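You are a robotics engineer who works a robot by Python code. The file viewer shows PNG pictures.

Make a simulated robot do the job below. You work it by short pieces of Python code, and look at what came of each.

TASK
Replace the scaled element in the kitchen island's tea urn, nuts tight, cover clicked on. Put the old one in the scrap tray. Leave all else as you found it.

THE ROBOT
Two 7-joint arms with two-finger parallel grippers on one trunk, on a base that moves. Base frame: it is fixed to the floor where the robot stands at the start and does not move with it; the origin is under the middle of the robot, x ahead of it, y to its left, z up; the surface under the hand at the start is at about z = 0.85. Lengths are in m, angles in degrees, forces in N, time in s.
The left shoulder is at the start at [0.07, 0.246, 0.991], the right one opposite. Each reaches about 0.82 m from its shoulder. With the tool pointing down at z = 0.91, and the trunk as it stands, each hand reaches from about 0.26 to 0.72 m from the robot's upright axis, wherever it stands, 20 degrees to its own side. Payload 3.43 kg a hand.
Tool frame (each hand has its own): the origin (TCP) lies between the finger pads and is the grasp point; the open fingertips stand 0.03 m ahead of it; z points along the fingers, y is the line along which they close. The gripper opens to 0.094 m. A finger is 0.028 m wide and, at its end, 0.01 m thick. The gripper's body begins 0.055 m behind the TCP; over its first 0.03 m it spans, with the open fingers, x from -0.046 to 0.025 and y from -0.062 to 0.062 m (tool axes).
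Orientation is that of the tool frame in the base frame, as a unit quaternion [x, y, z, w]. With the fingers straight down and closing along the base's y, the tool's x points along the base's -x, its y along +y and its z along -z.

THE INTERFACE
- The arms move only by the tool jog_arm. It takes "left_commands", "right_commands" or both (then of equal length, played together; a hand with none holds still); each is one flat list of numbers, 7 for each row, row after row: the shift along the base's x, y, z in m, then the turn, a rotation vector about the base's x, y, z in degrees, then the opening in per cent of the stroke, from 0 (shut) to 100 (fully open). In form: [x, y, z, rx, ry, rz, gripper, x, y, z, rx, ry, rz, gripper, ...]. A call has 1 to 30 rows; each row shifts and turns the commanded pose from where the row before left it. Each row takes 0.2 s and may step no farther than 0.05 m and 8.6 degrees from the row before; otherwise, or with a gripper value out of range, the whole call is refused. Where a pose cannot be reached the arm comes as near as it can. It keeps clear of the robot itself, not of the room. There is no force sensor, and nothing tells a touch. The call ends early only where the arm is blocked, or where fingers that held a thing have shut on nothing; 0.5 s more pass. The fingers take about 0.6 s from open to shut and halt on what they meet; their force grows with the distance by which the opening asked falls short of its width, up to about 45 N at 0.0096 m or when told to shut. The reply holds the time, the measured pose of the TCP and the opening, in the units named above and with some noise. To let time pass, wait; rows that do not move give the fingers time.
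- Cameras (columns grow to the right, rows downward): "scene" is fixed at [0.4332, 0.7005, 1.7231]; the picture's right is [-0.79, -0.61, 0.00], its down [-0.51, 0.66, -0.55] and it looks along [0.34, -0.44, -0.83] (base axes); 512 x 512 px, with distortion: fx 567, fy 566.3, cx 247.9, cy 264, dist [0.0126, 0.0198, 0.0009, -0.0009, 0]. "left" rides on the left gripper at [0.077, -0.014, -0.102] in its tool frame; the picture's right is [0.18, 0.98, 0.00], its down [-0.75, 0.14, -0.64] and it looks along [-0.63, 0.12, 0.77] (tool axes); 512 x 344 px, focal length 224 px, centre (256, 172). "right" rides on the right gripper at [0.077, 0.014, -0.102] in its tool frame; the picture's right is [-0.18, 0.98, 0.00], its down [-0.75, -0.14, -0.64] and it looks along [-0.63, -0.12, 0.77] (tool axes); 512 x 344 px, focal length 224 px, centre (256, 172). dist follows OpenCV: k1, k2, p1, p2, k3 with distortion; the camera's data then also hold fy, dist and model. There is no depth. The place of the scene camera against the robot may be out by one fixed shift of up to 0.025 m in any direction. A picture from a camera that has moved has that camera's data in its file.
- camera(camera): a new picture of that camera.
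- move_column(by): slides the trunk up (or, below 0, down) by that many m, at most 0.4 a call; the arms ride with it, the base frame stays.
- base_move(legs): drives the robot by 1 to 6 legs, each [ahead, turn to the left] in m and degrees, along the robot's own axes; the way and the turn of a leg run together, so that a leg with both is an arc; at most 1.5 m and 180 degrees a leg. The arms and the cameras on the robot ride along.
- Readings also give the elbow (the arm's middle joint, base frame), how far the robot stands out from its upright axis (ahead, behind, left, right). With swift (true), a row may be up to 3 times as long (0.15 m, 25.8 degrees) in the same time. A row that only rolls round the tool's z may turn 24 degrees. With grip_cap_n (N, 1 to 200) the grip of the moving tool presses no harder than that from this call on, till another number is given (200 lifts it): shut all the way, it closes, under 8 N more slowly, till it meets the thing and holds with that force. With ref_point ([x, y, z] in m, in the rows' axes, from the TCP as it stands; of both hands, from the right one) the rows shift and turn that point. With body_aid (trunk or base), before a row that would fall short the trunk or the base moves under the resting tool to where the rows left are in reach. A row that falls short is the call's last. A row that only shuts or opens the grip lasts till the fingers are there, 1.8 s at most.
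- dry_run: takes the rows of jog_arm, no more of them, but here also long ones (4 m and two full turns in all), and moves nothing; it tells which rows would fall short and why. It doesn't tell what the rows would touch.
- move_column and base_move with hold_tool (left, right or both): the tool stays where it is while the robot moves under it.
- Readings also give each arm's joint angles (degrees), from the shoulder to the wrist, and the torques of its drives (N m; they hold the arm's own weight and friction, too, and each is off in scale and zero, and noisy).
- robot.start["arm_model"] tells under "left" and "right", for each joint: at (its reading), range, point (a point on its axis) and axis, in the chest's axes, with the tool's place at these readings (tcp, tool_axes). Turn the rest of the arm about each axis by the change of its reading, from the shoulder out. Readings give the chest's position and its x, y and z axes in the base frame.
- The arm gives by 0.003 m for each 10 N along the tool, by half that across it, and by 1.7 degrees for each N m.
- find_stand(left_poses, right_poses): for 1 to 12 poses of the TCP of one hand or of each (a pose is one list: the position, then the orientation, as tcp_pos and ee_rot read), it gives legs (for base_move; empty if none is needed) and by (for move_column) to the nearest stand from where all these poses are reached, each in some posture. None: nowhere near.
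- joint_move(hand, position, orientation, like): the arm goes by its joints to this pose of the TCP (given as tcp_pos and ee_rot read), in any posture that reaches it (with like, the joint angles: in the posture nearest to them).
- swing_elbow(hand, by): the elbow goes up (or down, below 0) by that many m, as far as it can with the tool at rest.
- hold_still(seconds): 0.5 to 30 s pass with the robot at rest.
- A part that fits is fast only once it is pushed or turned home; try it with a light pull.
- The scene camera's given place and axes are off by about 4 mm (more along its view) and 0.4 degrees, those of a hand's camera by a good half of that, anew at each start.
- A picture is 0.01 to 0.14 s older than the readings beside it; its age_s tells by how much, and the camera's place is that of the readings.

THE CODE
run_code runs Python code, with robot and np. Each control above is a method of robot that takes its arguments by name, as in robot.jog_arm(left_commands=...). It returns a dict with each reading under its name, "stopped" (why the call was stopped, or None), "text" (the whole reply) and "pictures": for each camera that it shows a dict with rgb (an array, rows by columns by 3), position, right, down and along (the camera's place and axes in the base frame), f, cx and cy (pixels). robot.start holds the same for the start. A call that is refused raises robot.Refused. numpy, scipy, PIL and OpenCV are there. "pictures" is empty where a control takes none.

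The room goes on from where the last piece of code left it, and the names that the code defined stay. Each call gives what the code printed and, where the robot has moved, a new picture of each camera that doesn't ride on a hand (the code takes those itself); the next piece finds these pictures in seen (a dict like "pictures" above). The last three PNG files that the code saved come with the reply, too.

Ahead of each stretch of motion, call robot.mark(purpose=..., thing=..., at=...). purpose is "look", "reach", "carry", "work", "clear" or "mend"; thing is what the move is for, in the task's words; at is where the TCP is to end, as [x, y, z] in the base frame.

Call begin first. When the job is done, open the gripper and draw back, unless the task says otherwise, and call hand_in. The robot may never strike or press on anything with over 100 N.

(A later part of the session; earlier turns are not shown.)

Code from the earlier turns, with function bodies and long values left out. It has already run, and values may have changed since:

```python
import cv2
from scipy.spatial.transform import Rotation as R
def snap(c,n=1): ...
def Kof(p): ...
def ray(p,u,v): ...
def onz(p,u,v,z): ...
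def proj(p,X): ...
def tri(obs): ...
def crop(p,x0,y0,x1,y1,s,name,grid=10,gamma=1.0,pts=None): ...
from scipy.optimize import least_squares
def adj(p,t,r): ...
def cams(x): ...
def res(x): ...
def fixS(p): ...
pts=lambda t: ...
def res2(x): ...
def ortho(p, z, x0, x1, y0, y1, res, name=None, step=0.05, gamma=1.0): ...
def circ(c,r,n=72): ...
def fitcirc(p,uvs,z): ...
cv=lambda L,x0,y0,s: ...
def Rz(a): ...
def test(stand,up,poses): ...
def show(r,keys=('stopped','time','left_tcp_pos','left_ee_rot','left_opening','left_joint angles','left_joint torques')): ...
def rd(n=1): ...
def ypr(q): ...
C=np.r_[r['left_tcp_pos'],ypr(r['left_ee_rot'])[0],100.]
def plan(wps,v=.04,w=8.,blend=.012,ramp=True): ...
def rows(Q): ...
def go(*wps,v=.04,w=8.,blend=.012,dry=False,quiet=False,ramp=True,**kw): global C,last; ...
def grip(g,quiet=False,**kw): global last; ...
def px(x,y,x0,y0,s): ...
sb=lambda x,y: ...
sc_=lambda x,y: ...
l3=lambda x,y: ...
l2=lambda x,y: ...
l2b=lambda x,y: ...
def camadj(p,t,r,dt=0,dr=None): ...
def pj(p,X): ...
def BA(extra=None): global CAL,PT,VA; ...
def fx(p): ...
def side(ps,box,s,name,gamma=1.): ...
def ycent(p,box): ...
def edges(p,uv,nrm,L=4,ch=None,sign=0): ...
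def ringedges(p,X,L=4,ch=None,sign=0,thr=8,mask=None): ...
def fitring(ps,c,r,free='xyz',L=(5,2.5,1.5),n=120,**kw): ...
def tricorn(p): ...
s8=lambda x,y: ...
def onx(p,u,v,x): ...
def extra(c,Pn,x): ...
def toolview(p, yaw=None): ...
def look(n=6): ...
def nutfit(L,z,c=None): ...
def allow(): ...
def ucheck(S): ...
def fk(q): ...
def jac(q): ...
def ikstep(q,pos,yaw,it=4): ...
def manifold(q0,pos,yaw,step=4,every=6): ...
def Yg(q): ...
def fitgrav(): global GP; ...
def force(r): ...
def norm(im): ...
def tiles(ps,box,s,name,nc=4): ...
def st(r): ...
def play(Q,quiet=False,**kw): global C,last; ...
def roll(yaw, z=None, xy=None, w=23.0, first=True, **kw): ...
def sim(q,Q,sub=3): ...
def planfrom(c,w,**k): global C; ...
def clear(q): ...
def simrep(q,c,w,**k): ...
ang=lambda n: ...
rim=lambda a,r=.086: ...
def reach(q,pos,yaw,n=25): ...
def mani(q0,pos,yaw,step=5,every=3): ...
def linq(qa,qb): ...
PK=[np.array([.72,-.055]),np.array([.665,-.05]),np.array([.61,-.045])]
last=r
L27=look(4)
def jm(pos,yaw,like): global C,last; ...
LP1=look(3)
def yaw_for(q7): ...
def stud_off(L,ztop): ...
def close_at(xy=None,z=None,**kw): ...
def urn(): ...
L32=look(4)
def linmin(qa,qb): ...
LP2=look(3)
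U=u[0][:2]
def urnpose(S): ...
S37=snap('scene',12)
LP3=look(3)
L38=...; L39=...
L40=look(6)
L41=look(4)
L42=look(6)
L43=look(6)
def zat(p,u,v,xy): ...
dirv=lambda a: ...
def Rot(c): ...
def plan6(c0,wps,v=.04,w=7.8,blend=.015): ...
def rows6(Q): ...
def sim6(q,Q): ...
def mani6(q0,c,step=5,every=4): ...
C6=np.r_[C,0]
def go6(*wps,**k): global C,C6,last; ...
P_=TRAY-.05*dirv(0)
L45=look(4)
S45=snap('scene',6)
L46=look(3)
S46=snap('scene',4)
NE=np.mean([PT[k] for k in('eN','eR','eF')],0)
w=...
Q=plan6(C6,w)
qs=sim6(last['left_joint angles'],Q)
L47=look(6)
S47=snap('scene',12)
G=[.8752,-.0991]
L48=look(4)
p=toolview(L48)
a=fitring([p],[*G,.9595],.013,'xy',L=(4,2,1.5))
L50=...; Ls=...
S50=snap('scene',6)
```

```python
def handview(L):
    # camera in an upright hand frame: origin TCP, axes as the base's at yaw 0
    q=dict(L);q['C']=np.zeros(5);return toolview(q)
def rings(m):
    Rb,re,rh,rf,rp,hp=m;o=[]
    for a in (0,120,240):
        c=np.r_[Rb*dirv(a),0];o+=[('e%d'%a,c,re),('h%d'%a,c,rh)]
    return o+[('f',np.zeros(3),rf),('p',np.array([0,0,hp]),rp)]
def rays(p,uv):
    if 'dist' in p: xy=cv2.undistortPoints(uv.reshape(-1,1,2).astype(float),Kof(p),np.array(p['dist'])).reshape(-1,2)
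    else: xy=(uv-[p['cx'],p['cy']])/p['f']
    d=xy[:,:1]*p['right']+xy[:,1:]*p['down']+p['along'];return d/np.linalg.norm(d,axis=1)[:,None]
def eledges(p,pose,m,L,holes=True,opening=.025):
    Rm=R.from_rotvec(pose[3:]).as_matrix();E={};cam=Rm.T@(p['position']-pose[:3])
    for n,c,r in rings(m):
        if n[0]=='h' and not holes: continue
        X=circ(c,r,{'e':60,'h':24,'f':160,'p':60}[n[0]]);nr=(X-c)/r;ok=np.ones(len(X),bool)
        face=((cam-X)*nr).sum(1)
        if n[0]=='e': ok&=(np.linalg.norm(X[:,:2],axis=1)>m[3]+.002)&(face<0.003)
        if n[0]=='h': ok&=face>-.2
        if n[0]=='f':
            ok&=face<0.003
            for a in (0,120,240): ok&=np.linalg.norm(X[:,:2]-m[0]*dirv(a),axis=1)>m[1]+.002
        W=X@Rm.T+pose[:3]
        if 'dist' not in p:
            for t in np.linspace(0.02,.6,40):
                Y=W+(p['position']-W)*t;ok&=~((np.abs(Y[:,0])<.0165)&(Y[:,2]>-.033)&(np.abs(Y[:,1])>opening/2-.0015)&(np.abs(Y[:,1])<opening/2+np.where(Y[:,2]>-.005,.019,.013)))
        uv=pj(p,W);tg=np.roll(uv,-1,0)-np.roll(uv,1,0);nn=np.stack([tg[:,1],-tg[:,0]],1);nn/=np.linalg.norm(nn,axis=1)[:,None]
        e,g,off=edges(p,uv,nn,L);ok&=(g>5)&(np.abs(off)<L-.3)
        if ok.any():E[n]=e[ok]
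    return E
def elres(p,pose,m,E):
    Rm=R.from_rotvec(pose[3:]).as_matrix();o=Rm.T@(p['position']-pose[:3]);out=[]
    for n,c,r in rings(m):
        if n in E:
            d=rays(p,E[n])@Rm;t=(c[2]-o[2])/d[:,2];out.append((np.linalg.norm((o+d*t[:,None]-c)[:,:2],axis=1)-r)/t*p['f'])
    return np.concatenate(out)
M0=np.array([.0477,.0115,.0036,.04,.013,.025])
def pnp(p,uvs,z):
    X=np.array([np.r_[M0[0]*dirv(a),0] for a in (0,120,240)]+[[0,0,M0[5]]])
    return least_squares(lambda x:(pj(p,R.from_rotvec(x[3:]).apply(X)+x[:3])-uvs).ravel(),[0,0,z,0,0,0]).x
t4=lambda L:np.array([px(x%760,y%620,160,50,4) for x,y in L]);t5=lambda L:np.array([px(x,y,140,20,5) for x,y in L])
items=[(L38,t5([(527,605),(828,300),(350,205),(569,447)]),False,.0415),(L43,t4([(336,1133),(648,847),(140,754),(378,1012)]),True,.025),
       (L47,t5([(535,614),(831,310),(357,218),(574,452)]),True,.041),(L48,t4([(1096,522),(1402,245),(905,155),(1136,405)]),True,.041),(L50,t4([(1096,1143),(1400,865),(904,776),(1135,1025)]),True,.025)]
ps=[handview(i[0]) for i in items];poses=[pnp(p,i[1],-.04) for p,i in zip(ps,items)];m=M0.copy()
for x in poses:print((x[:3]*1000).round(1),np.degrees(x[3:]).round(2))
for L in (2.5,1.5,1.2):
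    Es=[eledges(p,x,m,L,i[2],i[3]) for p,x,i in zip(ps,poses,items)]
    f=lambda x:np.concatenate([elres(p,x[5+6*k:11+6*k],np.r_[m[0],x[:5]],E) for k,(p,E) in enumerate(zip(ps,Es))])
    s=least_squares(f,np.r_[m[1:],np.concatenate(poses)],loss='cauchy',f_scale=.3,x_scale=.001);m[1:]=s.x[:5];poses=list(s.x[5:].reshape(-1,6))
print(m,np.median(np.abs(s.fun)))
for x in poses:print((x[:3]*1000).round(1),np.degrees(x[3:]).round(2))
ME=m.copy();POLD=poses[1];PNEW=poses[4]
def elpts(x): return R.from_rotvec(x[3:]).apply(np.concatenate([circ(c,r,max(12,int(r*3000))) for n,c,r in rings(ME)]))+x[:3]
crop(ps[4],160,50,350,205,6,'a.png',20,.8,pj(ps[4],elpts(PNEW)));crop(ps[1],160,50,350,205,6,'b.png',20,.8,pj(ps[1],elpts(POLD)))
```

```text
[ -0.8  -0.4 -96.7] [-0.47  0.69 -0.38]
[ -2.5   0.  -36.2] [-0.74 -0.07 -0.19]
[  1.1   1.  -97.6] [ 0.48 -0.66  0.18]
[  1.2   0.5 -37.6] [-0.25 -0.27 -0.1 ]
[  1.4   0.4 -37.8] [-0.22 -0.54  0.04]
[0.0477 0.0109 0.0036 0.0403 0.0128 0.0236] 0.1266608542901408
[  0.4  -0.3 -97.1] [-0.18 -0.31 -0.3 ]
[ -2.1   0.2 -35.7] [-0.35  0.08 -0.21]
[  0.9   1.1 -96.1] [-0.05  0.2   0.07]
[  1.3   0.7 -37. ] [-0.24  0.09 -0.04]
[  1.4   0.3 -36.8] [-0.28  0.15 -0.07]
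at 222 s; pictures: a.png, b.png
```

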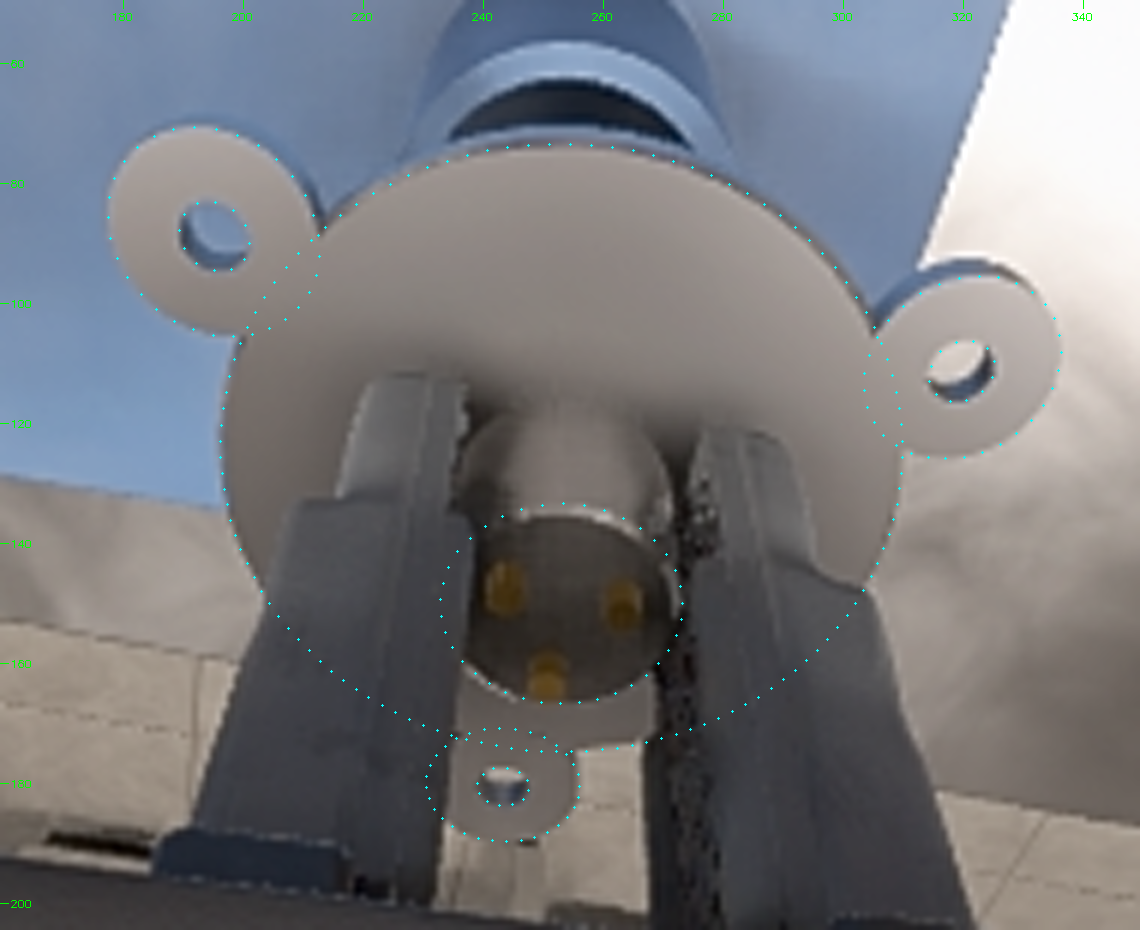

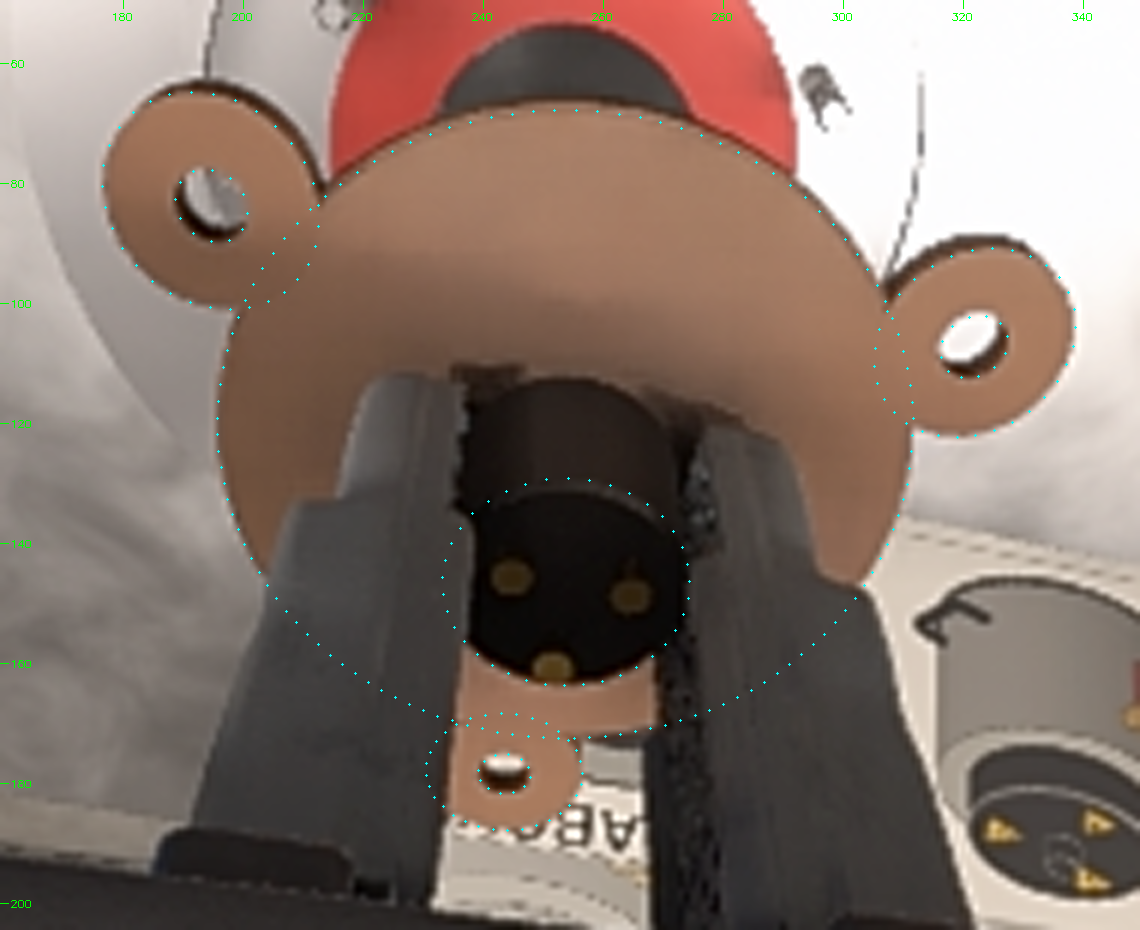

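```python
YAW=-4.8;T_=U-Rz(YAW).apply(PNEW[:3])[:2];print(T_)
w=[[.86,-.07,1.13,YAW,0],[.77,.12,1.16,YAW,0],[*T_,1.155,YAW,0],[*T_,1.128,YAW,0]]
simrep(last['left_joint angles'],C,w);print(planfrom(C,w,blend=.008)[-5:])
go(*w,blend=.008,v=.035)
L51=look(6);S51=snap('scene',6)
crop(L51,130,0,380,215,5,'a.png',20,1.3);crop(S51,235,110,345,240,8,'b.png',10,.8)
p=handview(L38)
for z in(-.1015,-.104):
    print(z,fitring([p],[0,0,z],.072,'xyr',L=(3,2,1.5),ch=[.33,.33,.33],sign=1),fitring([p],[0,0,z],.0435,'xyr',L=(3,2,1.5),ch=[1,-1,0],sign=-1,thr=20))
crop(L40,130,0,380,215,5,'c.png',20,1.3)
```

```text
[0.7383 0.1846]
end [124.  -8. -78. 107.  85. -90. -30.] elbow [ 0.52 -0.06  1.39] clear 0.286 margin [ 44.   9.  68.  37.  75.  65. 142.]
[[ 0.7855  0.0873  1.1548 -4.8     0.    ]
 [ 0.7687  0.1225  1.1594 -4.8     0.    ]
 [ 0.7515  0.1577  1.1571 -4.8     0.    ]
 [ 0.7385  0.1842  1.1453 -4.8     0.    ]
 [ 0.7383  0.1846  1.128  -4.8     0.    ]]
t 225.0  cmd [ 0.7383  0.1846  1.128  -4.8     0.    ] dpos [-0.2 -1.5  0.6] dfk [-0.8 -0.6  3.8] dyaw 0.2 tilt [ 0.  -0.2] open 0.0252 
    q [123.9, -8.2, -78.3, 106.8, 85.7, -90.4, -29.9] t7 -0.01 F [-0.5 -0.2  2.5  0.  -0.1  0. ] [140.0, -200.0]
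-0.1015 (array([ 0.0003, -0.0003, -0.1015,  0.0704]), 8, 0.06) (array([ 0.0002, -0.0005, -0.1015,  0.0433]), 50, 0.11)
-0.104 (array([-0.0005, -0.0018, -0.104 ,  0.0691]), 35, 0.2) (array([ 0.0012, -0.0004, -0.104 ,  0.0438]), 50, 0.11)
at 225 s; pictures: scene, a.png, b.png, c.png
```

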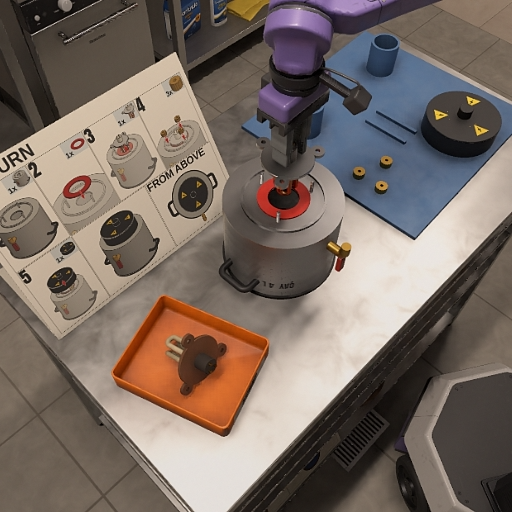

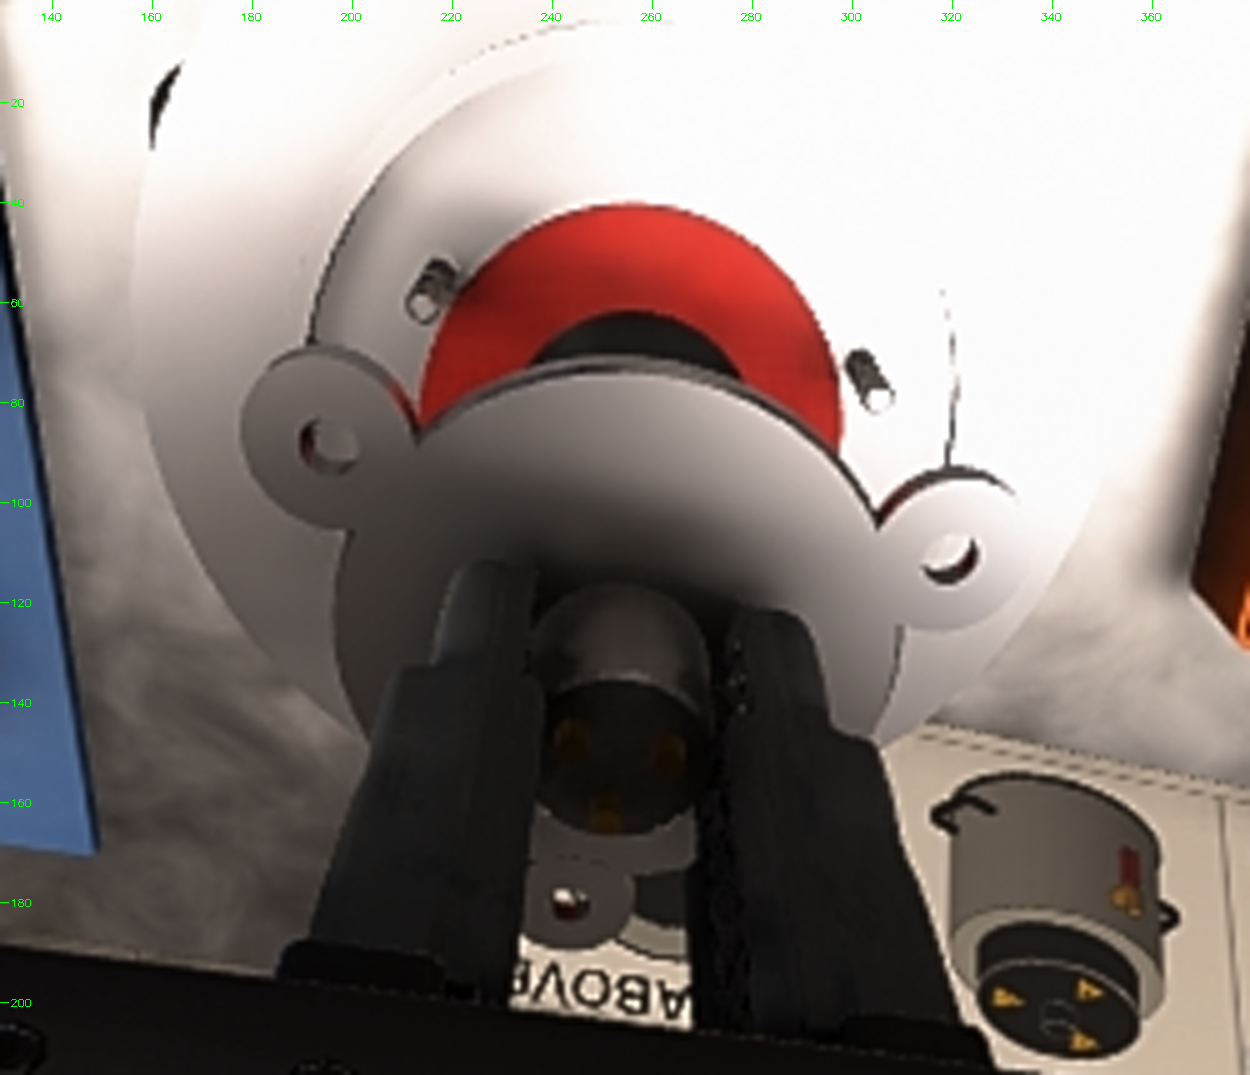

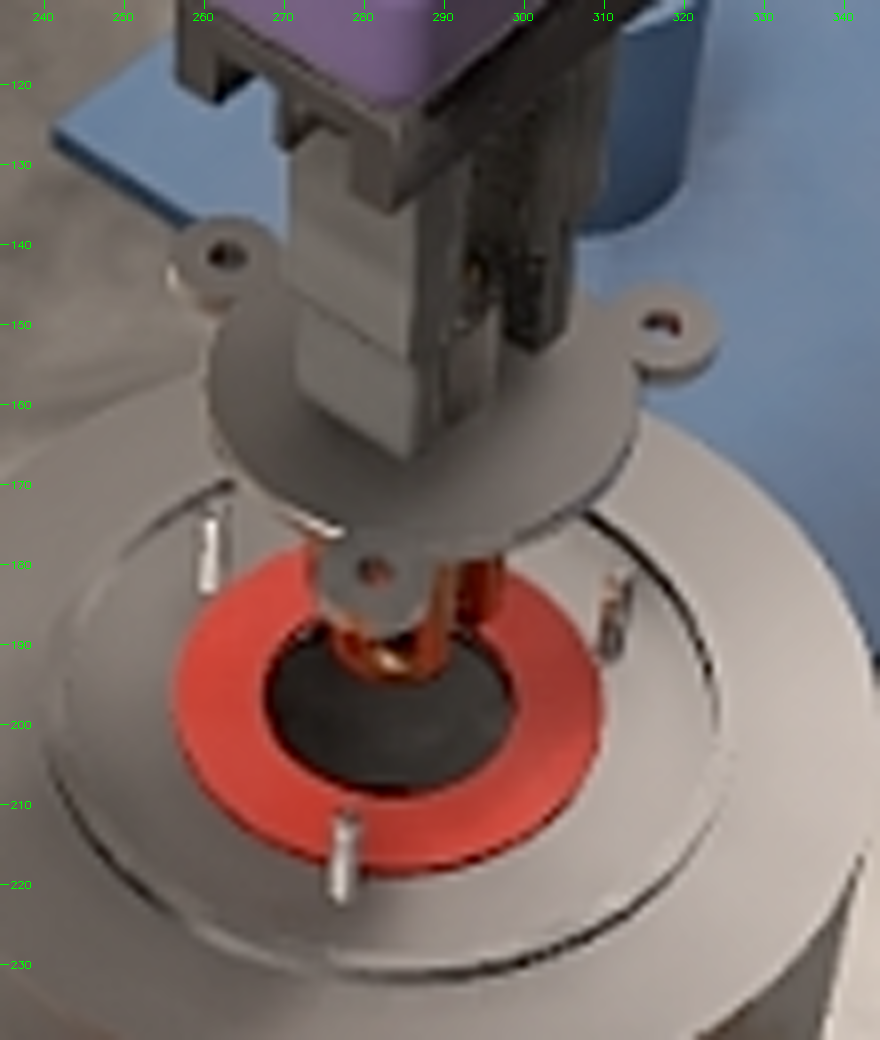

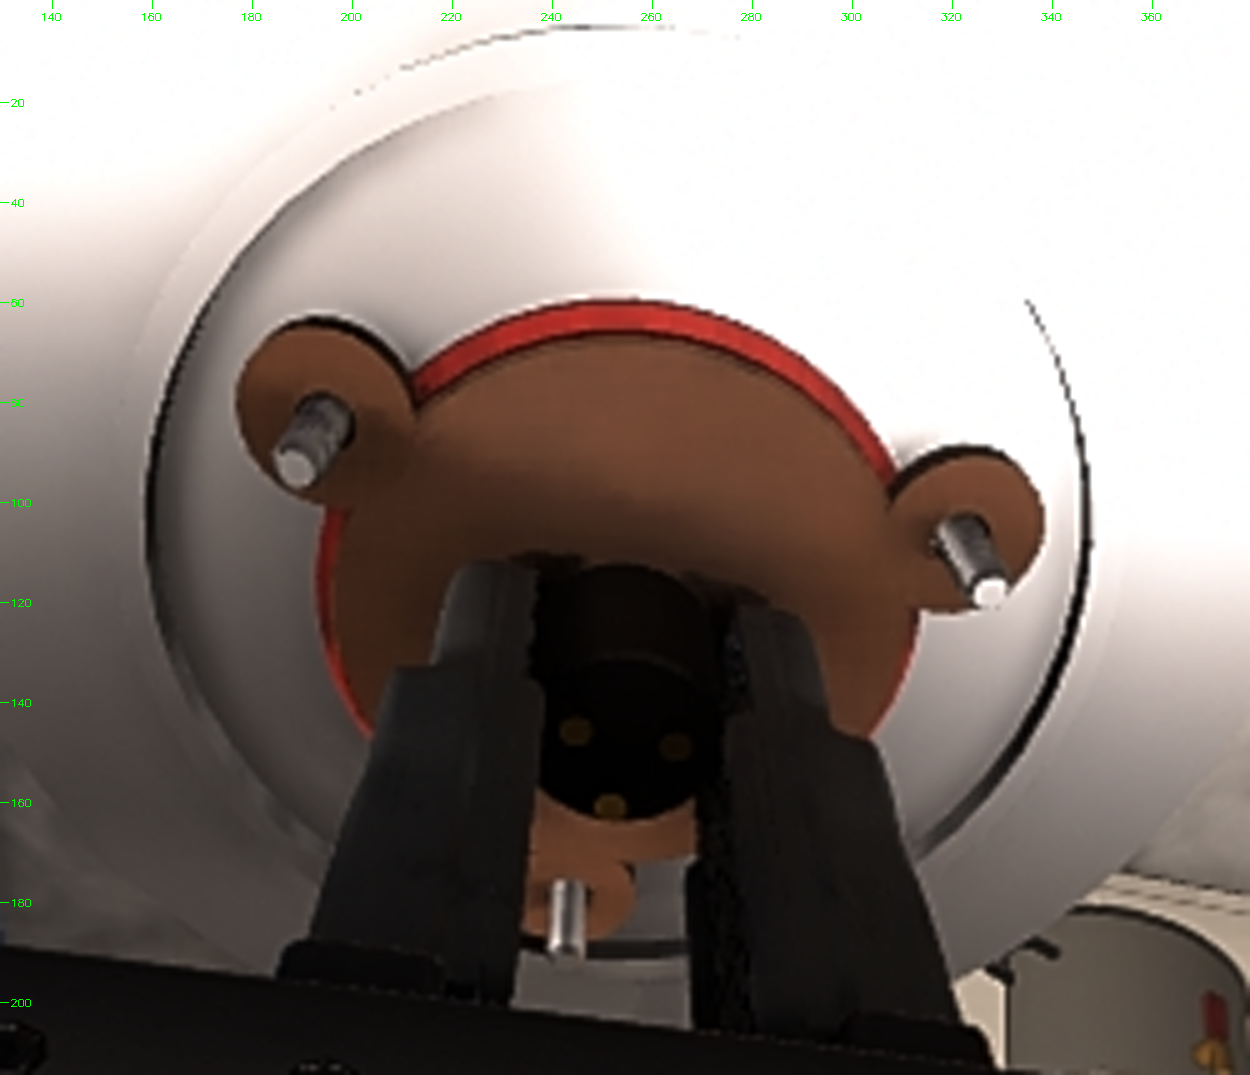

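```python
def gask(L,pose):
    p=handview(L);z=1.0035-L['C'][2];Rm=R.from_rotvec(pose[3:]).as_matrix()
    def mask(e):
        ok=np.ones(len(e),bool);d=rays(p,e)
        for dz in (0,-.004):
            X=(p['position']+d*((pose[2]+dz-p['position'][2])/d[:,2])[:,None]-pose[:3])@Rm
            ok&=np.linalg.norm(X[:,:2],axis=1)>.0413
            for a in (0,120,240): ok&=np.linalg.norm(X[:,:2]-.0477*dirv(a),axis=1)>.013
        return ok&(e[:,1]<135)
    k=dict(L=(4,2,1.5),ch=[1,-1,0],sign=-1,thr=12,mask=mask,n=240)
    a=fitring([p],[pose[0],pose[1],z],.0433,'xy',**k);b=fitring([p],a[0][:3],.0433,'xyz',**k)
    print('gasket-element mm',((a[0][:2]-pose[:2])*1e3).round(1),a[1:],'free z',((b[0][:3]-[*pose[:2],z])*1e3).round(1))
    return a[0][:2]-pose[:2]
for L in (L40,L41,L42,L43):gask(L,POLD)
gask(L51,PNEW)
p=handview(L51);s_=[onz(p,*px(*q,130,0,5),1.0235-1.129) for q in [(423,307),(879,399)]];print(s_,np.linalg.norm(s_[0]-s_[1]),np.degrees(np.arctan2(*(s_[1]-s_[0])[1::-1]))-90,(s_[0]+s_[1])/2+[.02385,0,0])
p=handview(L40);s_=[onz(p,*px(*q,130,0,5),-.0197) for q in [(296,468),(990,593)]];print(s_,np.linalg.norm(s_[0]-s_[1]),np.degrees(np.arctan2(*(s_[1]-s_[0])[1::-1]))-90,(s_[0]+s_[1])/2+[.02385,0,0])
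go([*T_,1.0665,YAW,0],v=.012)
L52=look(6);S52=snap('scene',8);gask(L52,PNEW);urn()
def elfit(p,x0,**k):
    x=x0.copy()
    for L in (2.5,1.5):
        E=eledges(p,x,ME,L,**k);x=least_squares(lambda x:elres(p,x,ME,E),x,loss='cauchy',f_scale=.3,x_scale=.001).x
    print('element',(x[:3]*1000).round(1),np.degrees(x[3:]).round(2));return x
elfit(handview(L52),PNEW)
crop(L52,160,40,350,205,6,'a.png',20,1.);crop(S52,240,150,335,240,11,'b.png',10,.8)
```

```text
gasket-element mm [-0.2 -0.2] (87, 0.13) free z [-0.1 -0.2 -0.6]
gasket-element mm [ 0.7 -0.3] (59, 0.16) free z [ 0.9 -0.3 -0.9]
gasket-element mm [1.5 0.1] (52, 0.09) free z [ 2.3  0.4 -4.4]
gasket-element mm [ 2.4 -0.7] (113, 0.15) free z [ 2.7 -0.7 -3.1]
gasket-element mm [0.  1.8] (109, 0.21) free z [ 0.5  2.  -4. ]
[array([-0.0226, -0.0389, -0.1055]), array([-0.0223,  0.0437, -0.1055])] 0.08263854610082498 -0.21881977666920704 [ 0.0014  0.0024 -0.1055]
[array([-0.0262, -0.0412, -0.0197]), array([-0.026 ,  0.0412, -0.0197])] 0.08240244209512113 -0.10766264134247194 [-0.0023  0.     -0.0197]
t 226.8  cmd [ 0.7383  0.1846  1.0665 -4.8     0.    ] dpos [ 0.3 -0.   1. ] dfk [-0.7  0.1  3. ] dyaw 0.2 tilt [ 0.  -0.2] open 0.0252 
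    q [118.6, -6.1, -73.3, 108.8, 89.6, -82.8, -35.8] t7 -0.03 F [-0.3 -0.3  2.2 -0.  -0.2  0. ] [130.0, -200.0]
gasket-element mm [-0.7  0.6] (55, 0.14) free z [ 0.4  1.  -6. ]
   urn [0.7397 0.1847] (101, 0.15)
element [  1.4   0.3 -36.8] [-0.04  0.13  0.04]
at 227 s; pictures: scene, a.png, b.png
```

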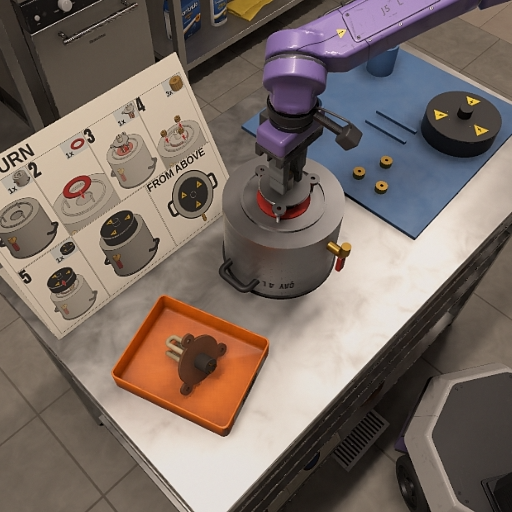

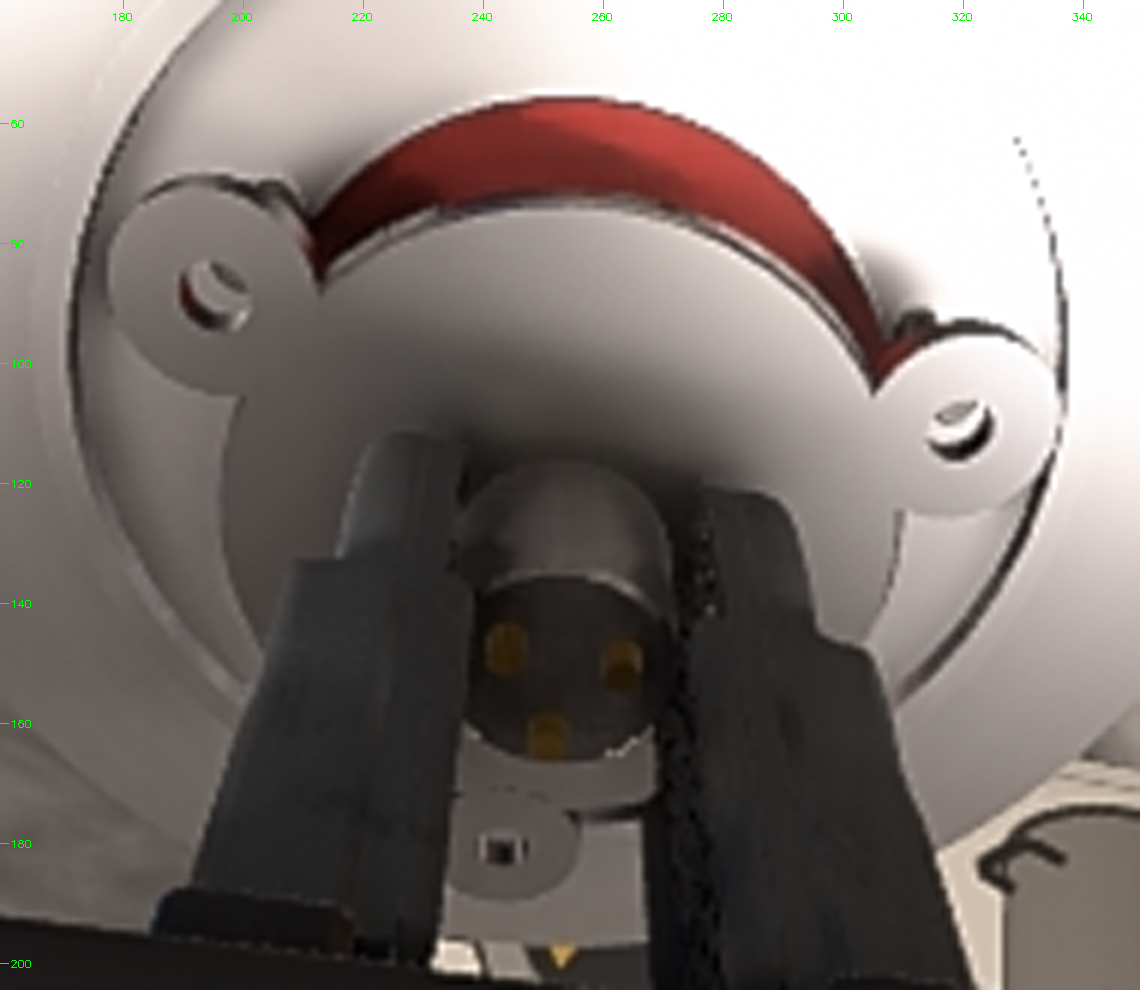

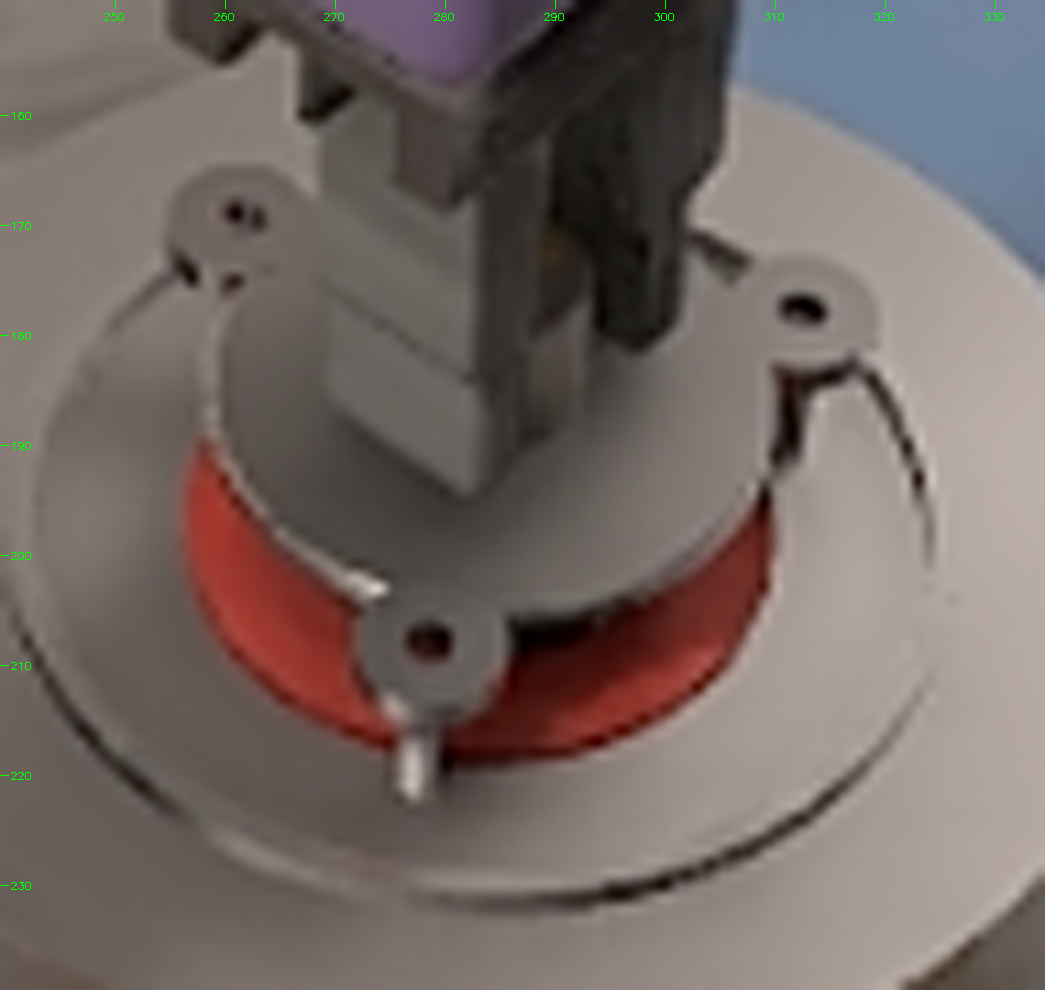

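```python
T2=T_+[-.0002,.0007]
r=go([*T2,1.0625,-4.95,0],[*T2,1.0555,-4.95,0],v=.0035,blend=0)
L53=look(4);gask(L53,PNEW)
if force(r)[2]>-2:
    robot.mark(purpose='work',thing='new element',at=[*T2,1.041])
    r=go([*T2,1.040,-4.95,0],v=.005)
L54=look(6);S54=snap('scene',8);gask(L54,PNEW);urn();elfit(handview(L54),PNEW,holes=False)
tiles([L53,L54,L41,L40],(160,50,350,205),4,'a.png',2);crop(S54,240,150,335,240,11,'b.png',10,.8)
```

```text
t 228.1  cmd [ 0.7381  0.1853  1.0555 -4.95    0.    ] dpos [ 0.3 -1.3  0. ] dfk [-1.  -0.   2.9] dyaw -0.1 tilt [ 0.1 -0.2] open 0.0252 
    q [117.9, -5.5, -72.2, 109.0, 90.1, -81.3, -37.5] t7 -0.03 F [-0.2 -0.4  2.   0.  -0.2  0. ] [130.0, -210.0]
gasket-element mm [ 0.3 -0.1] (57, 0.1) free z [ 0.4 -0.1 -0.6]
t 229.3  cmd [ 0.7381  0.1853  1.04   -4.95    0.    ] dpos [-0.7 -1.2  4.3] dfk [-1.1  1.3  5.5] dyaw -0.1 tilt [ 0.1 -0.2] open 0.0252 
    q [116.1, -5.0, -71.6, 109.1, 92.0, -80.5, -38.7] t7 -0.11 F [-1.3  0.6 -8.2 -0.2  0.2 -0.1] [130.0, -210.0]
gasket-element mm [-0.5  0.5] (72, 0.32) free z [ 0.9 -0.2 -5.1]
   urn [0.7397 0.1847] (103, 0.15)
element [  1.3   0.5 -37. ] [0.26 0.37 0.34]
at 229 s; pictures: scene, a.png, b.png
```

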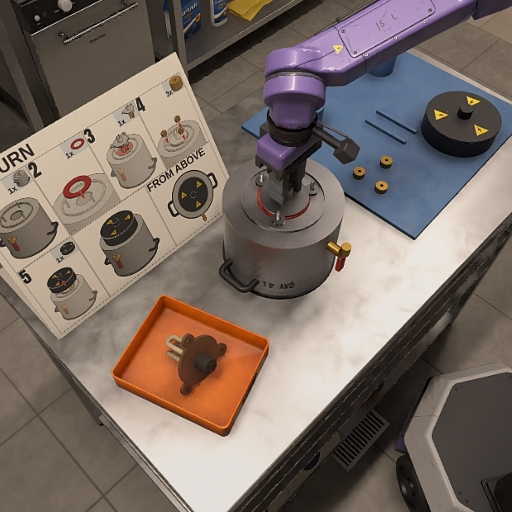

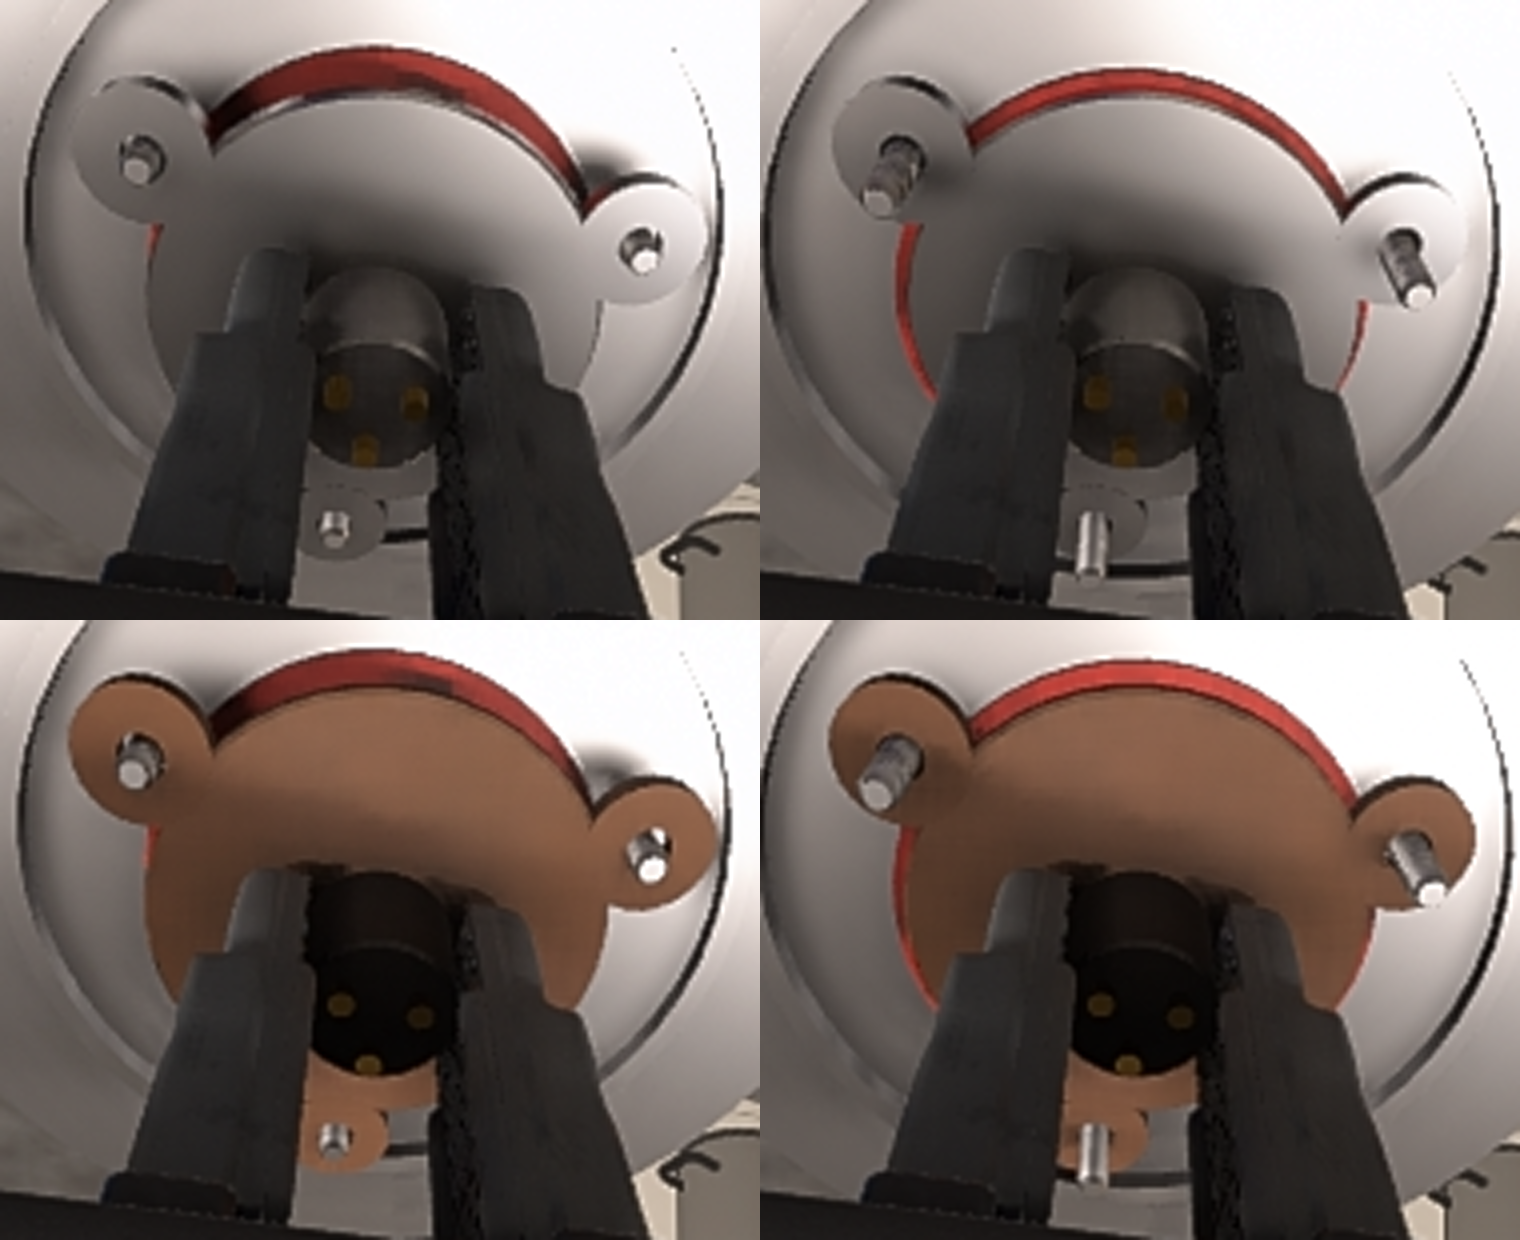

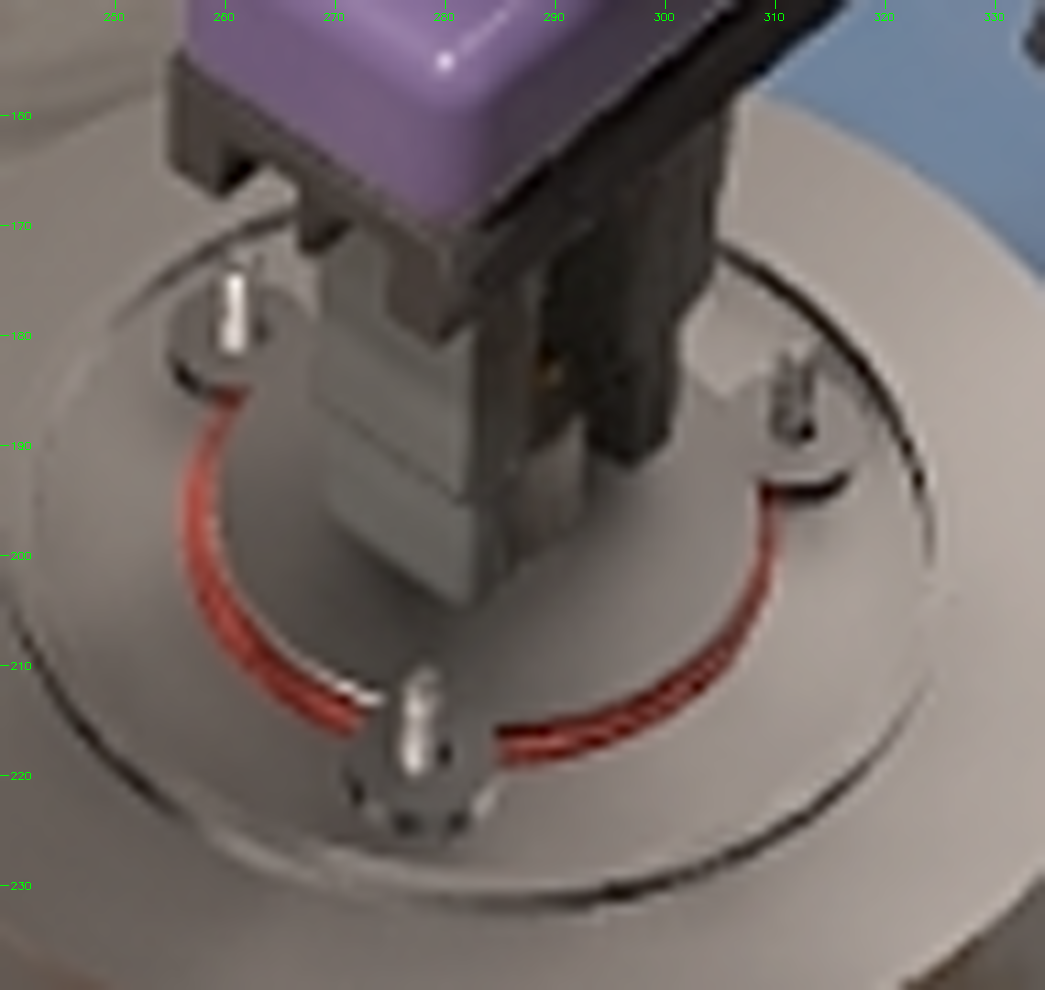

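```python
Sx=fx(S54)
for z in (.868,.871):
    print(z,[fitring([Sx],np.r_[k,z],.0117,'xy',L=(3,2,1.5))[0][:2] for k in PK])
for L in (LP1,LP2,LP3):
    zt=fk(L['r']['left_joint angles'])[0][2]-.002;print(L['C'][:2],L['r']['left_tcp_pos'],stud_off(L,L['C'][2]-.018))
robot.mark(purpose='clear',thing='new element',at=[*U,1.09])
grip(42);L55=look(4)
NP=[np.array([.7170,-.0545]),np.array([.6638,-.0505]),np.array([.690,-.1145])]
w=[[*T2,1.09,-3,42],[.725,.0,1.07,30,40],[*NP[0],1.0,55,38],[*NP[0],.925,75,38]]
print(planfrom(C,w)[:8]);go(*w,dry=True)
robot.mark(purpose='reach',thing='first nut',at=[*NP[0],.891])
go(*w);print(last['left_elbow'])
L56=look(4);S56=snap('scene',12);print(stud_off(L56,.870))
p=toolview(L56);crop(p,180,60,330,180,6,'a.png',20,.8,pj(p,circ(np.r_[C[:2],.870],.012,36)))
side([S37,S56],(245,160,325,235),9,'b.png',.9)
```

```text
0.868 [array([ 0.7195, -0.0592]), array([ 0.6649, -0.0536]), array([ 0.6915, -0.1182])]
0.871 [array([ 0.7185, -0.0565]), array([ 0.6641, -0.0509]), array([ 0.6906, -0.1153])]
[ 0.72  -0.055] [0.7173, -0.0546, 0.8901] (array([0.0012, 0.0007]), array([0.0015, 0.0007]), (107, 0.22), np.float64(0.011607244730718879))
[ 0.665 -0.05 ] [0.6646, -0.0503, 0.891] (array([-0.0002,  0.0005]), array([-0.0001,  0.0007]), (120, 0.17), np.float64(0.0117617704086977))
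[ 0.69  -0.115] [0.6892, -0.1157, 0.8916] (array([0.0012, 0.0012]), array([0.0012, 0.0015]), (120, 0.16), np.float64(0.011768021794544475))
t 229.8  cmd [ 0.7381  0.1853  1.04   -4.95   42.    ] dpos [-1.9  0.4 -2. ] dfk [-2.2  1.   0.9] dyaw 0.0 tilt [ 0.1 -0.2] open 0.0401 
    q [115.7, -5.0, -71.2, 109.4, 92.4, -79.9, -39.3] t7 -0.06 F [-0.5 -0.2  0.5  0.  -0.2 -0. ] [130.0, -210.0]
[[ 0.7381  0.1853  1.04   -4.95   42.    ]
 [ 0.7381  0.1853  1.0611 -4.12   41.9997]
 [ 0.7373  0.1743  1.0874 -1.0975 41.8813]
 [ 0.7347  0.1376  1.0848  5.5025 41.4847]
 [ 0.732   0.0994  1.0807 12.2994 41.0728]
 [ 0.7293  0.0612  1.0766 19.0964 40.6608]
 [ 0.7266  0.0231  1.0724 25.8961 40.2483]
 [ 0.724  -0.0063  1.0612 33.0604 39.7532]]
every row is in reach
t 233.9  cmd [ 0.717  -0.0545  0.925  75.     38.    ] dpos [ 0.1 -1.3  0.8] dfk [ 0.2 -0.9  2.3] dyaw 0.1 tilt [-0.2  0.1] open 0.0372 
    q [125.0, -10.4, -26.6, 104.3, 61.5, -42.3, 72.6] t7 -0.05 F [ 0.5 -0.4 -0.6 -0.1  0.1 -0. ] [330.0, -100.0]
[0.5055, -0.0825, 1.3722]
(array([0.0014, 0.002 ]), array([0.0011, 0.0014]), (93, 0.36), np.float64(0.012660942253234055))
at 234 s; pictures: scene, a.png, b.png
```

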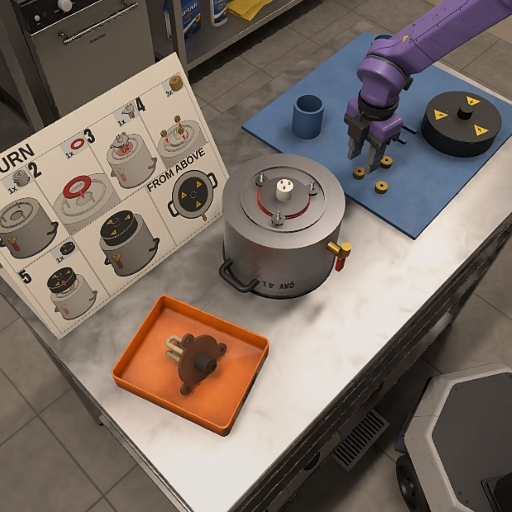

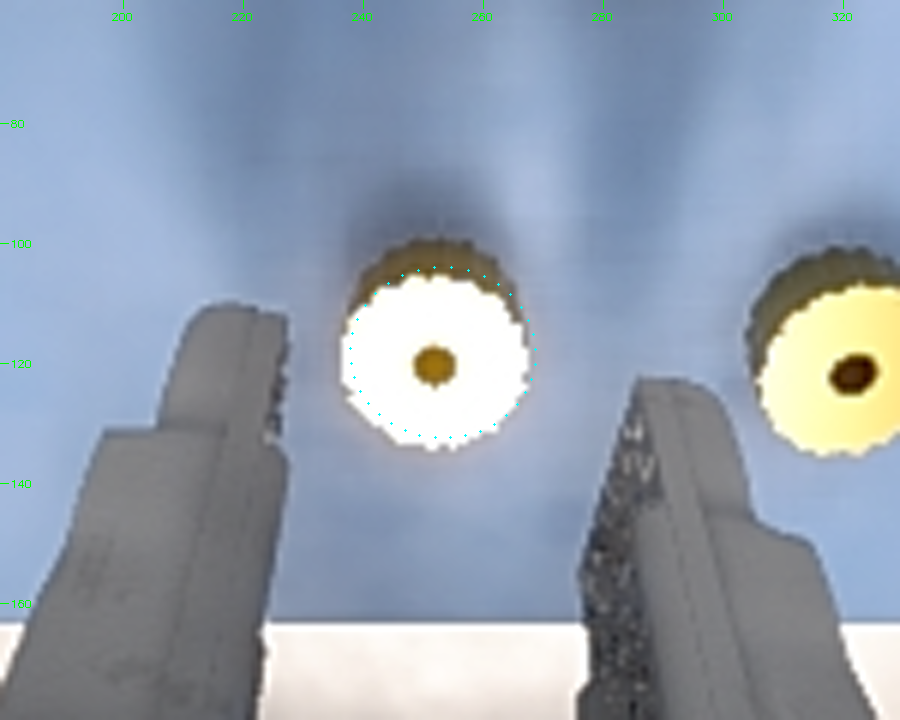

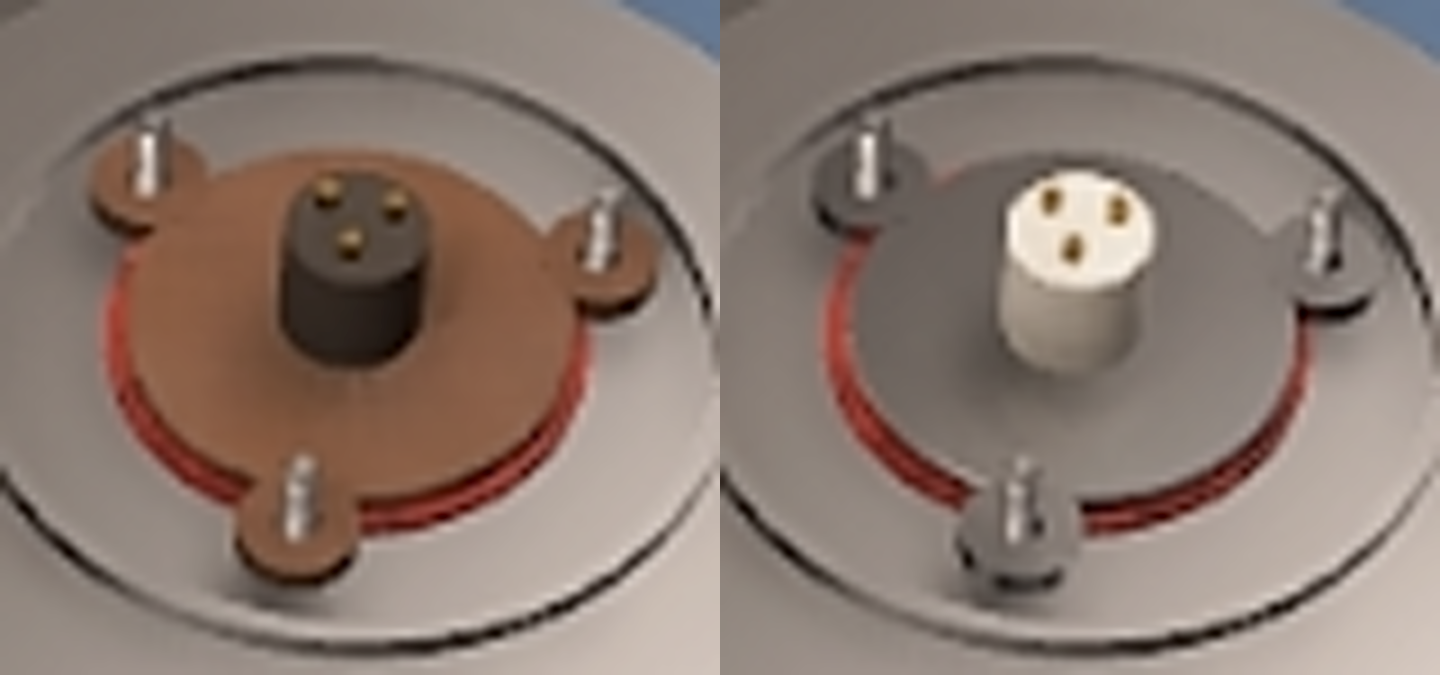

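```python
def hole(L,z=-.0185,c=(0,0)):
    # centre of the nut's bore in the hand frame
    p=handview(L);a=fitring([p],np.r_[c,z],.0032,'xyr',L=(3.5,2,1.5),ch=[.5,.5,0],sign=1,thr=2,n=60);return a
def pick(xy,yaw):
    go([*xy,C[2]-.018,yaw,37],[*xy,.8912,yaw,35],v=.018,blend=.005)
    L=look(4);h=hole(L,-.020);print('open',h);d=Rz(C[3]).apply(np.r_[h[0][:2],0])[:2]
    close_at(C[:2]+d*.8 if .0008<np.linalg.norm(d)<.004 else None)
    L2_=look(4);print('shut',hole(L2_,-.020));return L,L2_
Ls=list(pick([.7182,-.0542],75))
tiles(Ls+[L27,L32],(205,85,301,175),4,'a.png',4)
Sx=fx(S56)
ST=np.array([np.r_[U+.0477*dirv(a),1.0235] for a in (115.1,-124.9,-4.9)]);print(ST)
w=[[*C[:2],.92,78,0],[.735,-.03,1.07,108,0],[.75,.02,1.115,120,0]]
q_=simrep(last['left_joint angles'],C,w)
qb=reach([122,1,-66,98,80,-78,160],[*ST[2][:2],1.10],185);print(qb.round(0),linq(q_,qb))
simrep(last['left_joint angles'],C,[[*C[:2],.92,80,0],[.735,-.03,1.07,130,0],[.775,.13,1.085,172,0],[*ST[2][:2],1.075,185,0]])
```

```text
t 235.7  cmd [ 0.7182 -0.0542  0.8912 75.     35.    ] dpos [-0.8 -0.7 -0.6] dfk [0.1 0.4 2.2] dyaw 0.2 tilt [-0.1 -0.1] open 0.0342 
    q [120.1, -8.0, -25.2, 101.6, 61.9, -38.3, 70.3] t7 0.03 F [ 0.7 -0.1  0.1  0.2  0.3  0. ] [330.0, -100.0]
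open (array([ 0.0001,  0.0001, -0.02  ,  0.003 ]), 60, 0.09)
t 236.2  cmd [ 0.7182 -0.0542  0.8912 75.      0.    ] dpos [-0.6 -0.7 -0.7] dfk [ 0.7 -0.2  2.4] dyaw 0.2 tilt [-0.1  0.1] open 0.0225 
    q [120.1, -8.0, -25.2, 101.5, 61.9, -38.3, 70.3] t7 0.01 F [ 0.6  0.4  0.1 -0.   0.2  0. ] [330.0, -100.0]
shut (array([ 0.0002,  0.0003, -0.02  ,  0.0031]), 60, 0.1)
[[0.7194 0.228  1.0235]
 [0.7124 0.1457 1.0235]
 [0.7872 0.1808 1.0235]]
end [142. -13. -46. 104.  60. -73. 123.] elbow [ 0.45 -0.05  1.45] clear 0.173 margin [ 28.   7. 101.  37. 102.  91.  49.]
[125.   0. -69.  96.  78. -82. 165.] dev 0.01 minz 1.100 tilt 2
end [131.   5. -61.  96.  66. -72. 165.] elbow [0.54 0.   1.41] clear 0.174 margin [32.  5. 86. 37. 98. 92.  7.]
at 236 s; pictures: scene, a.png
```

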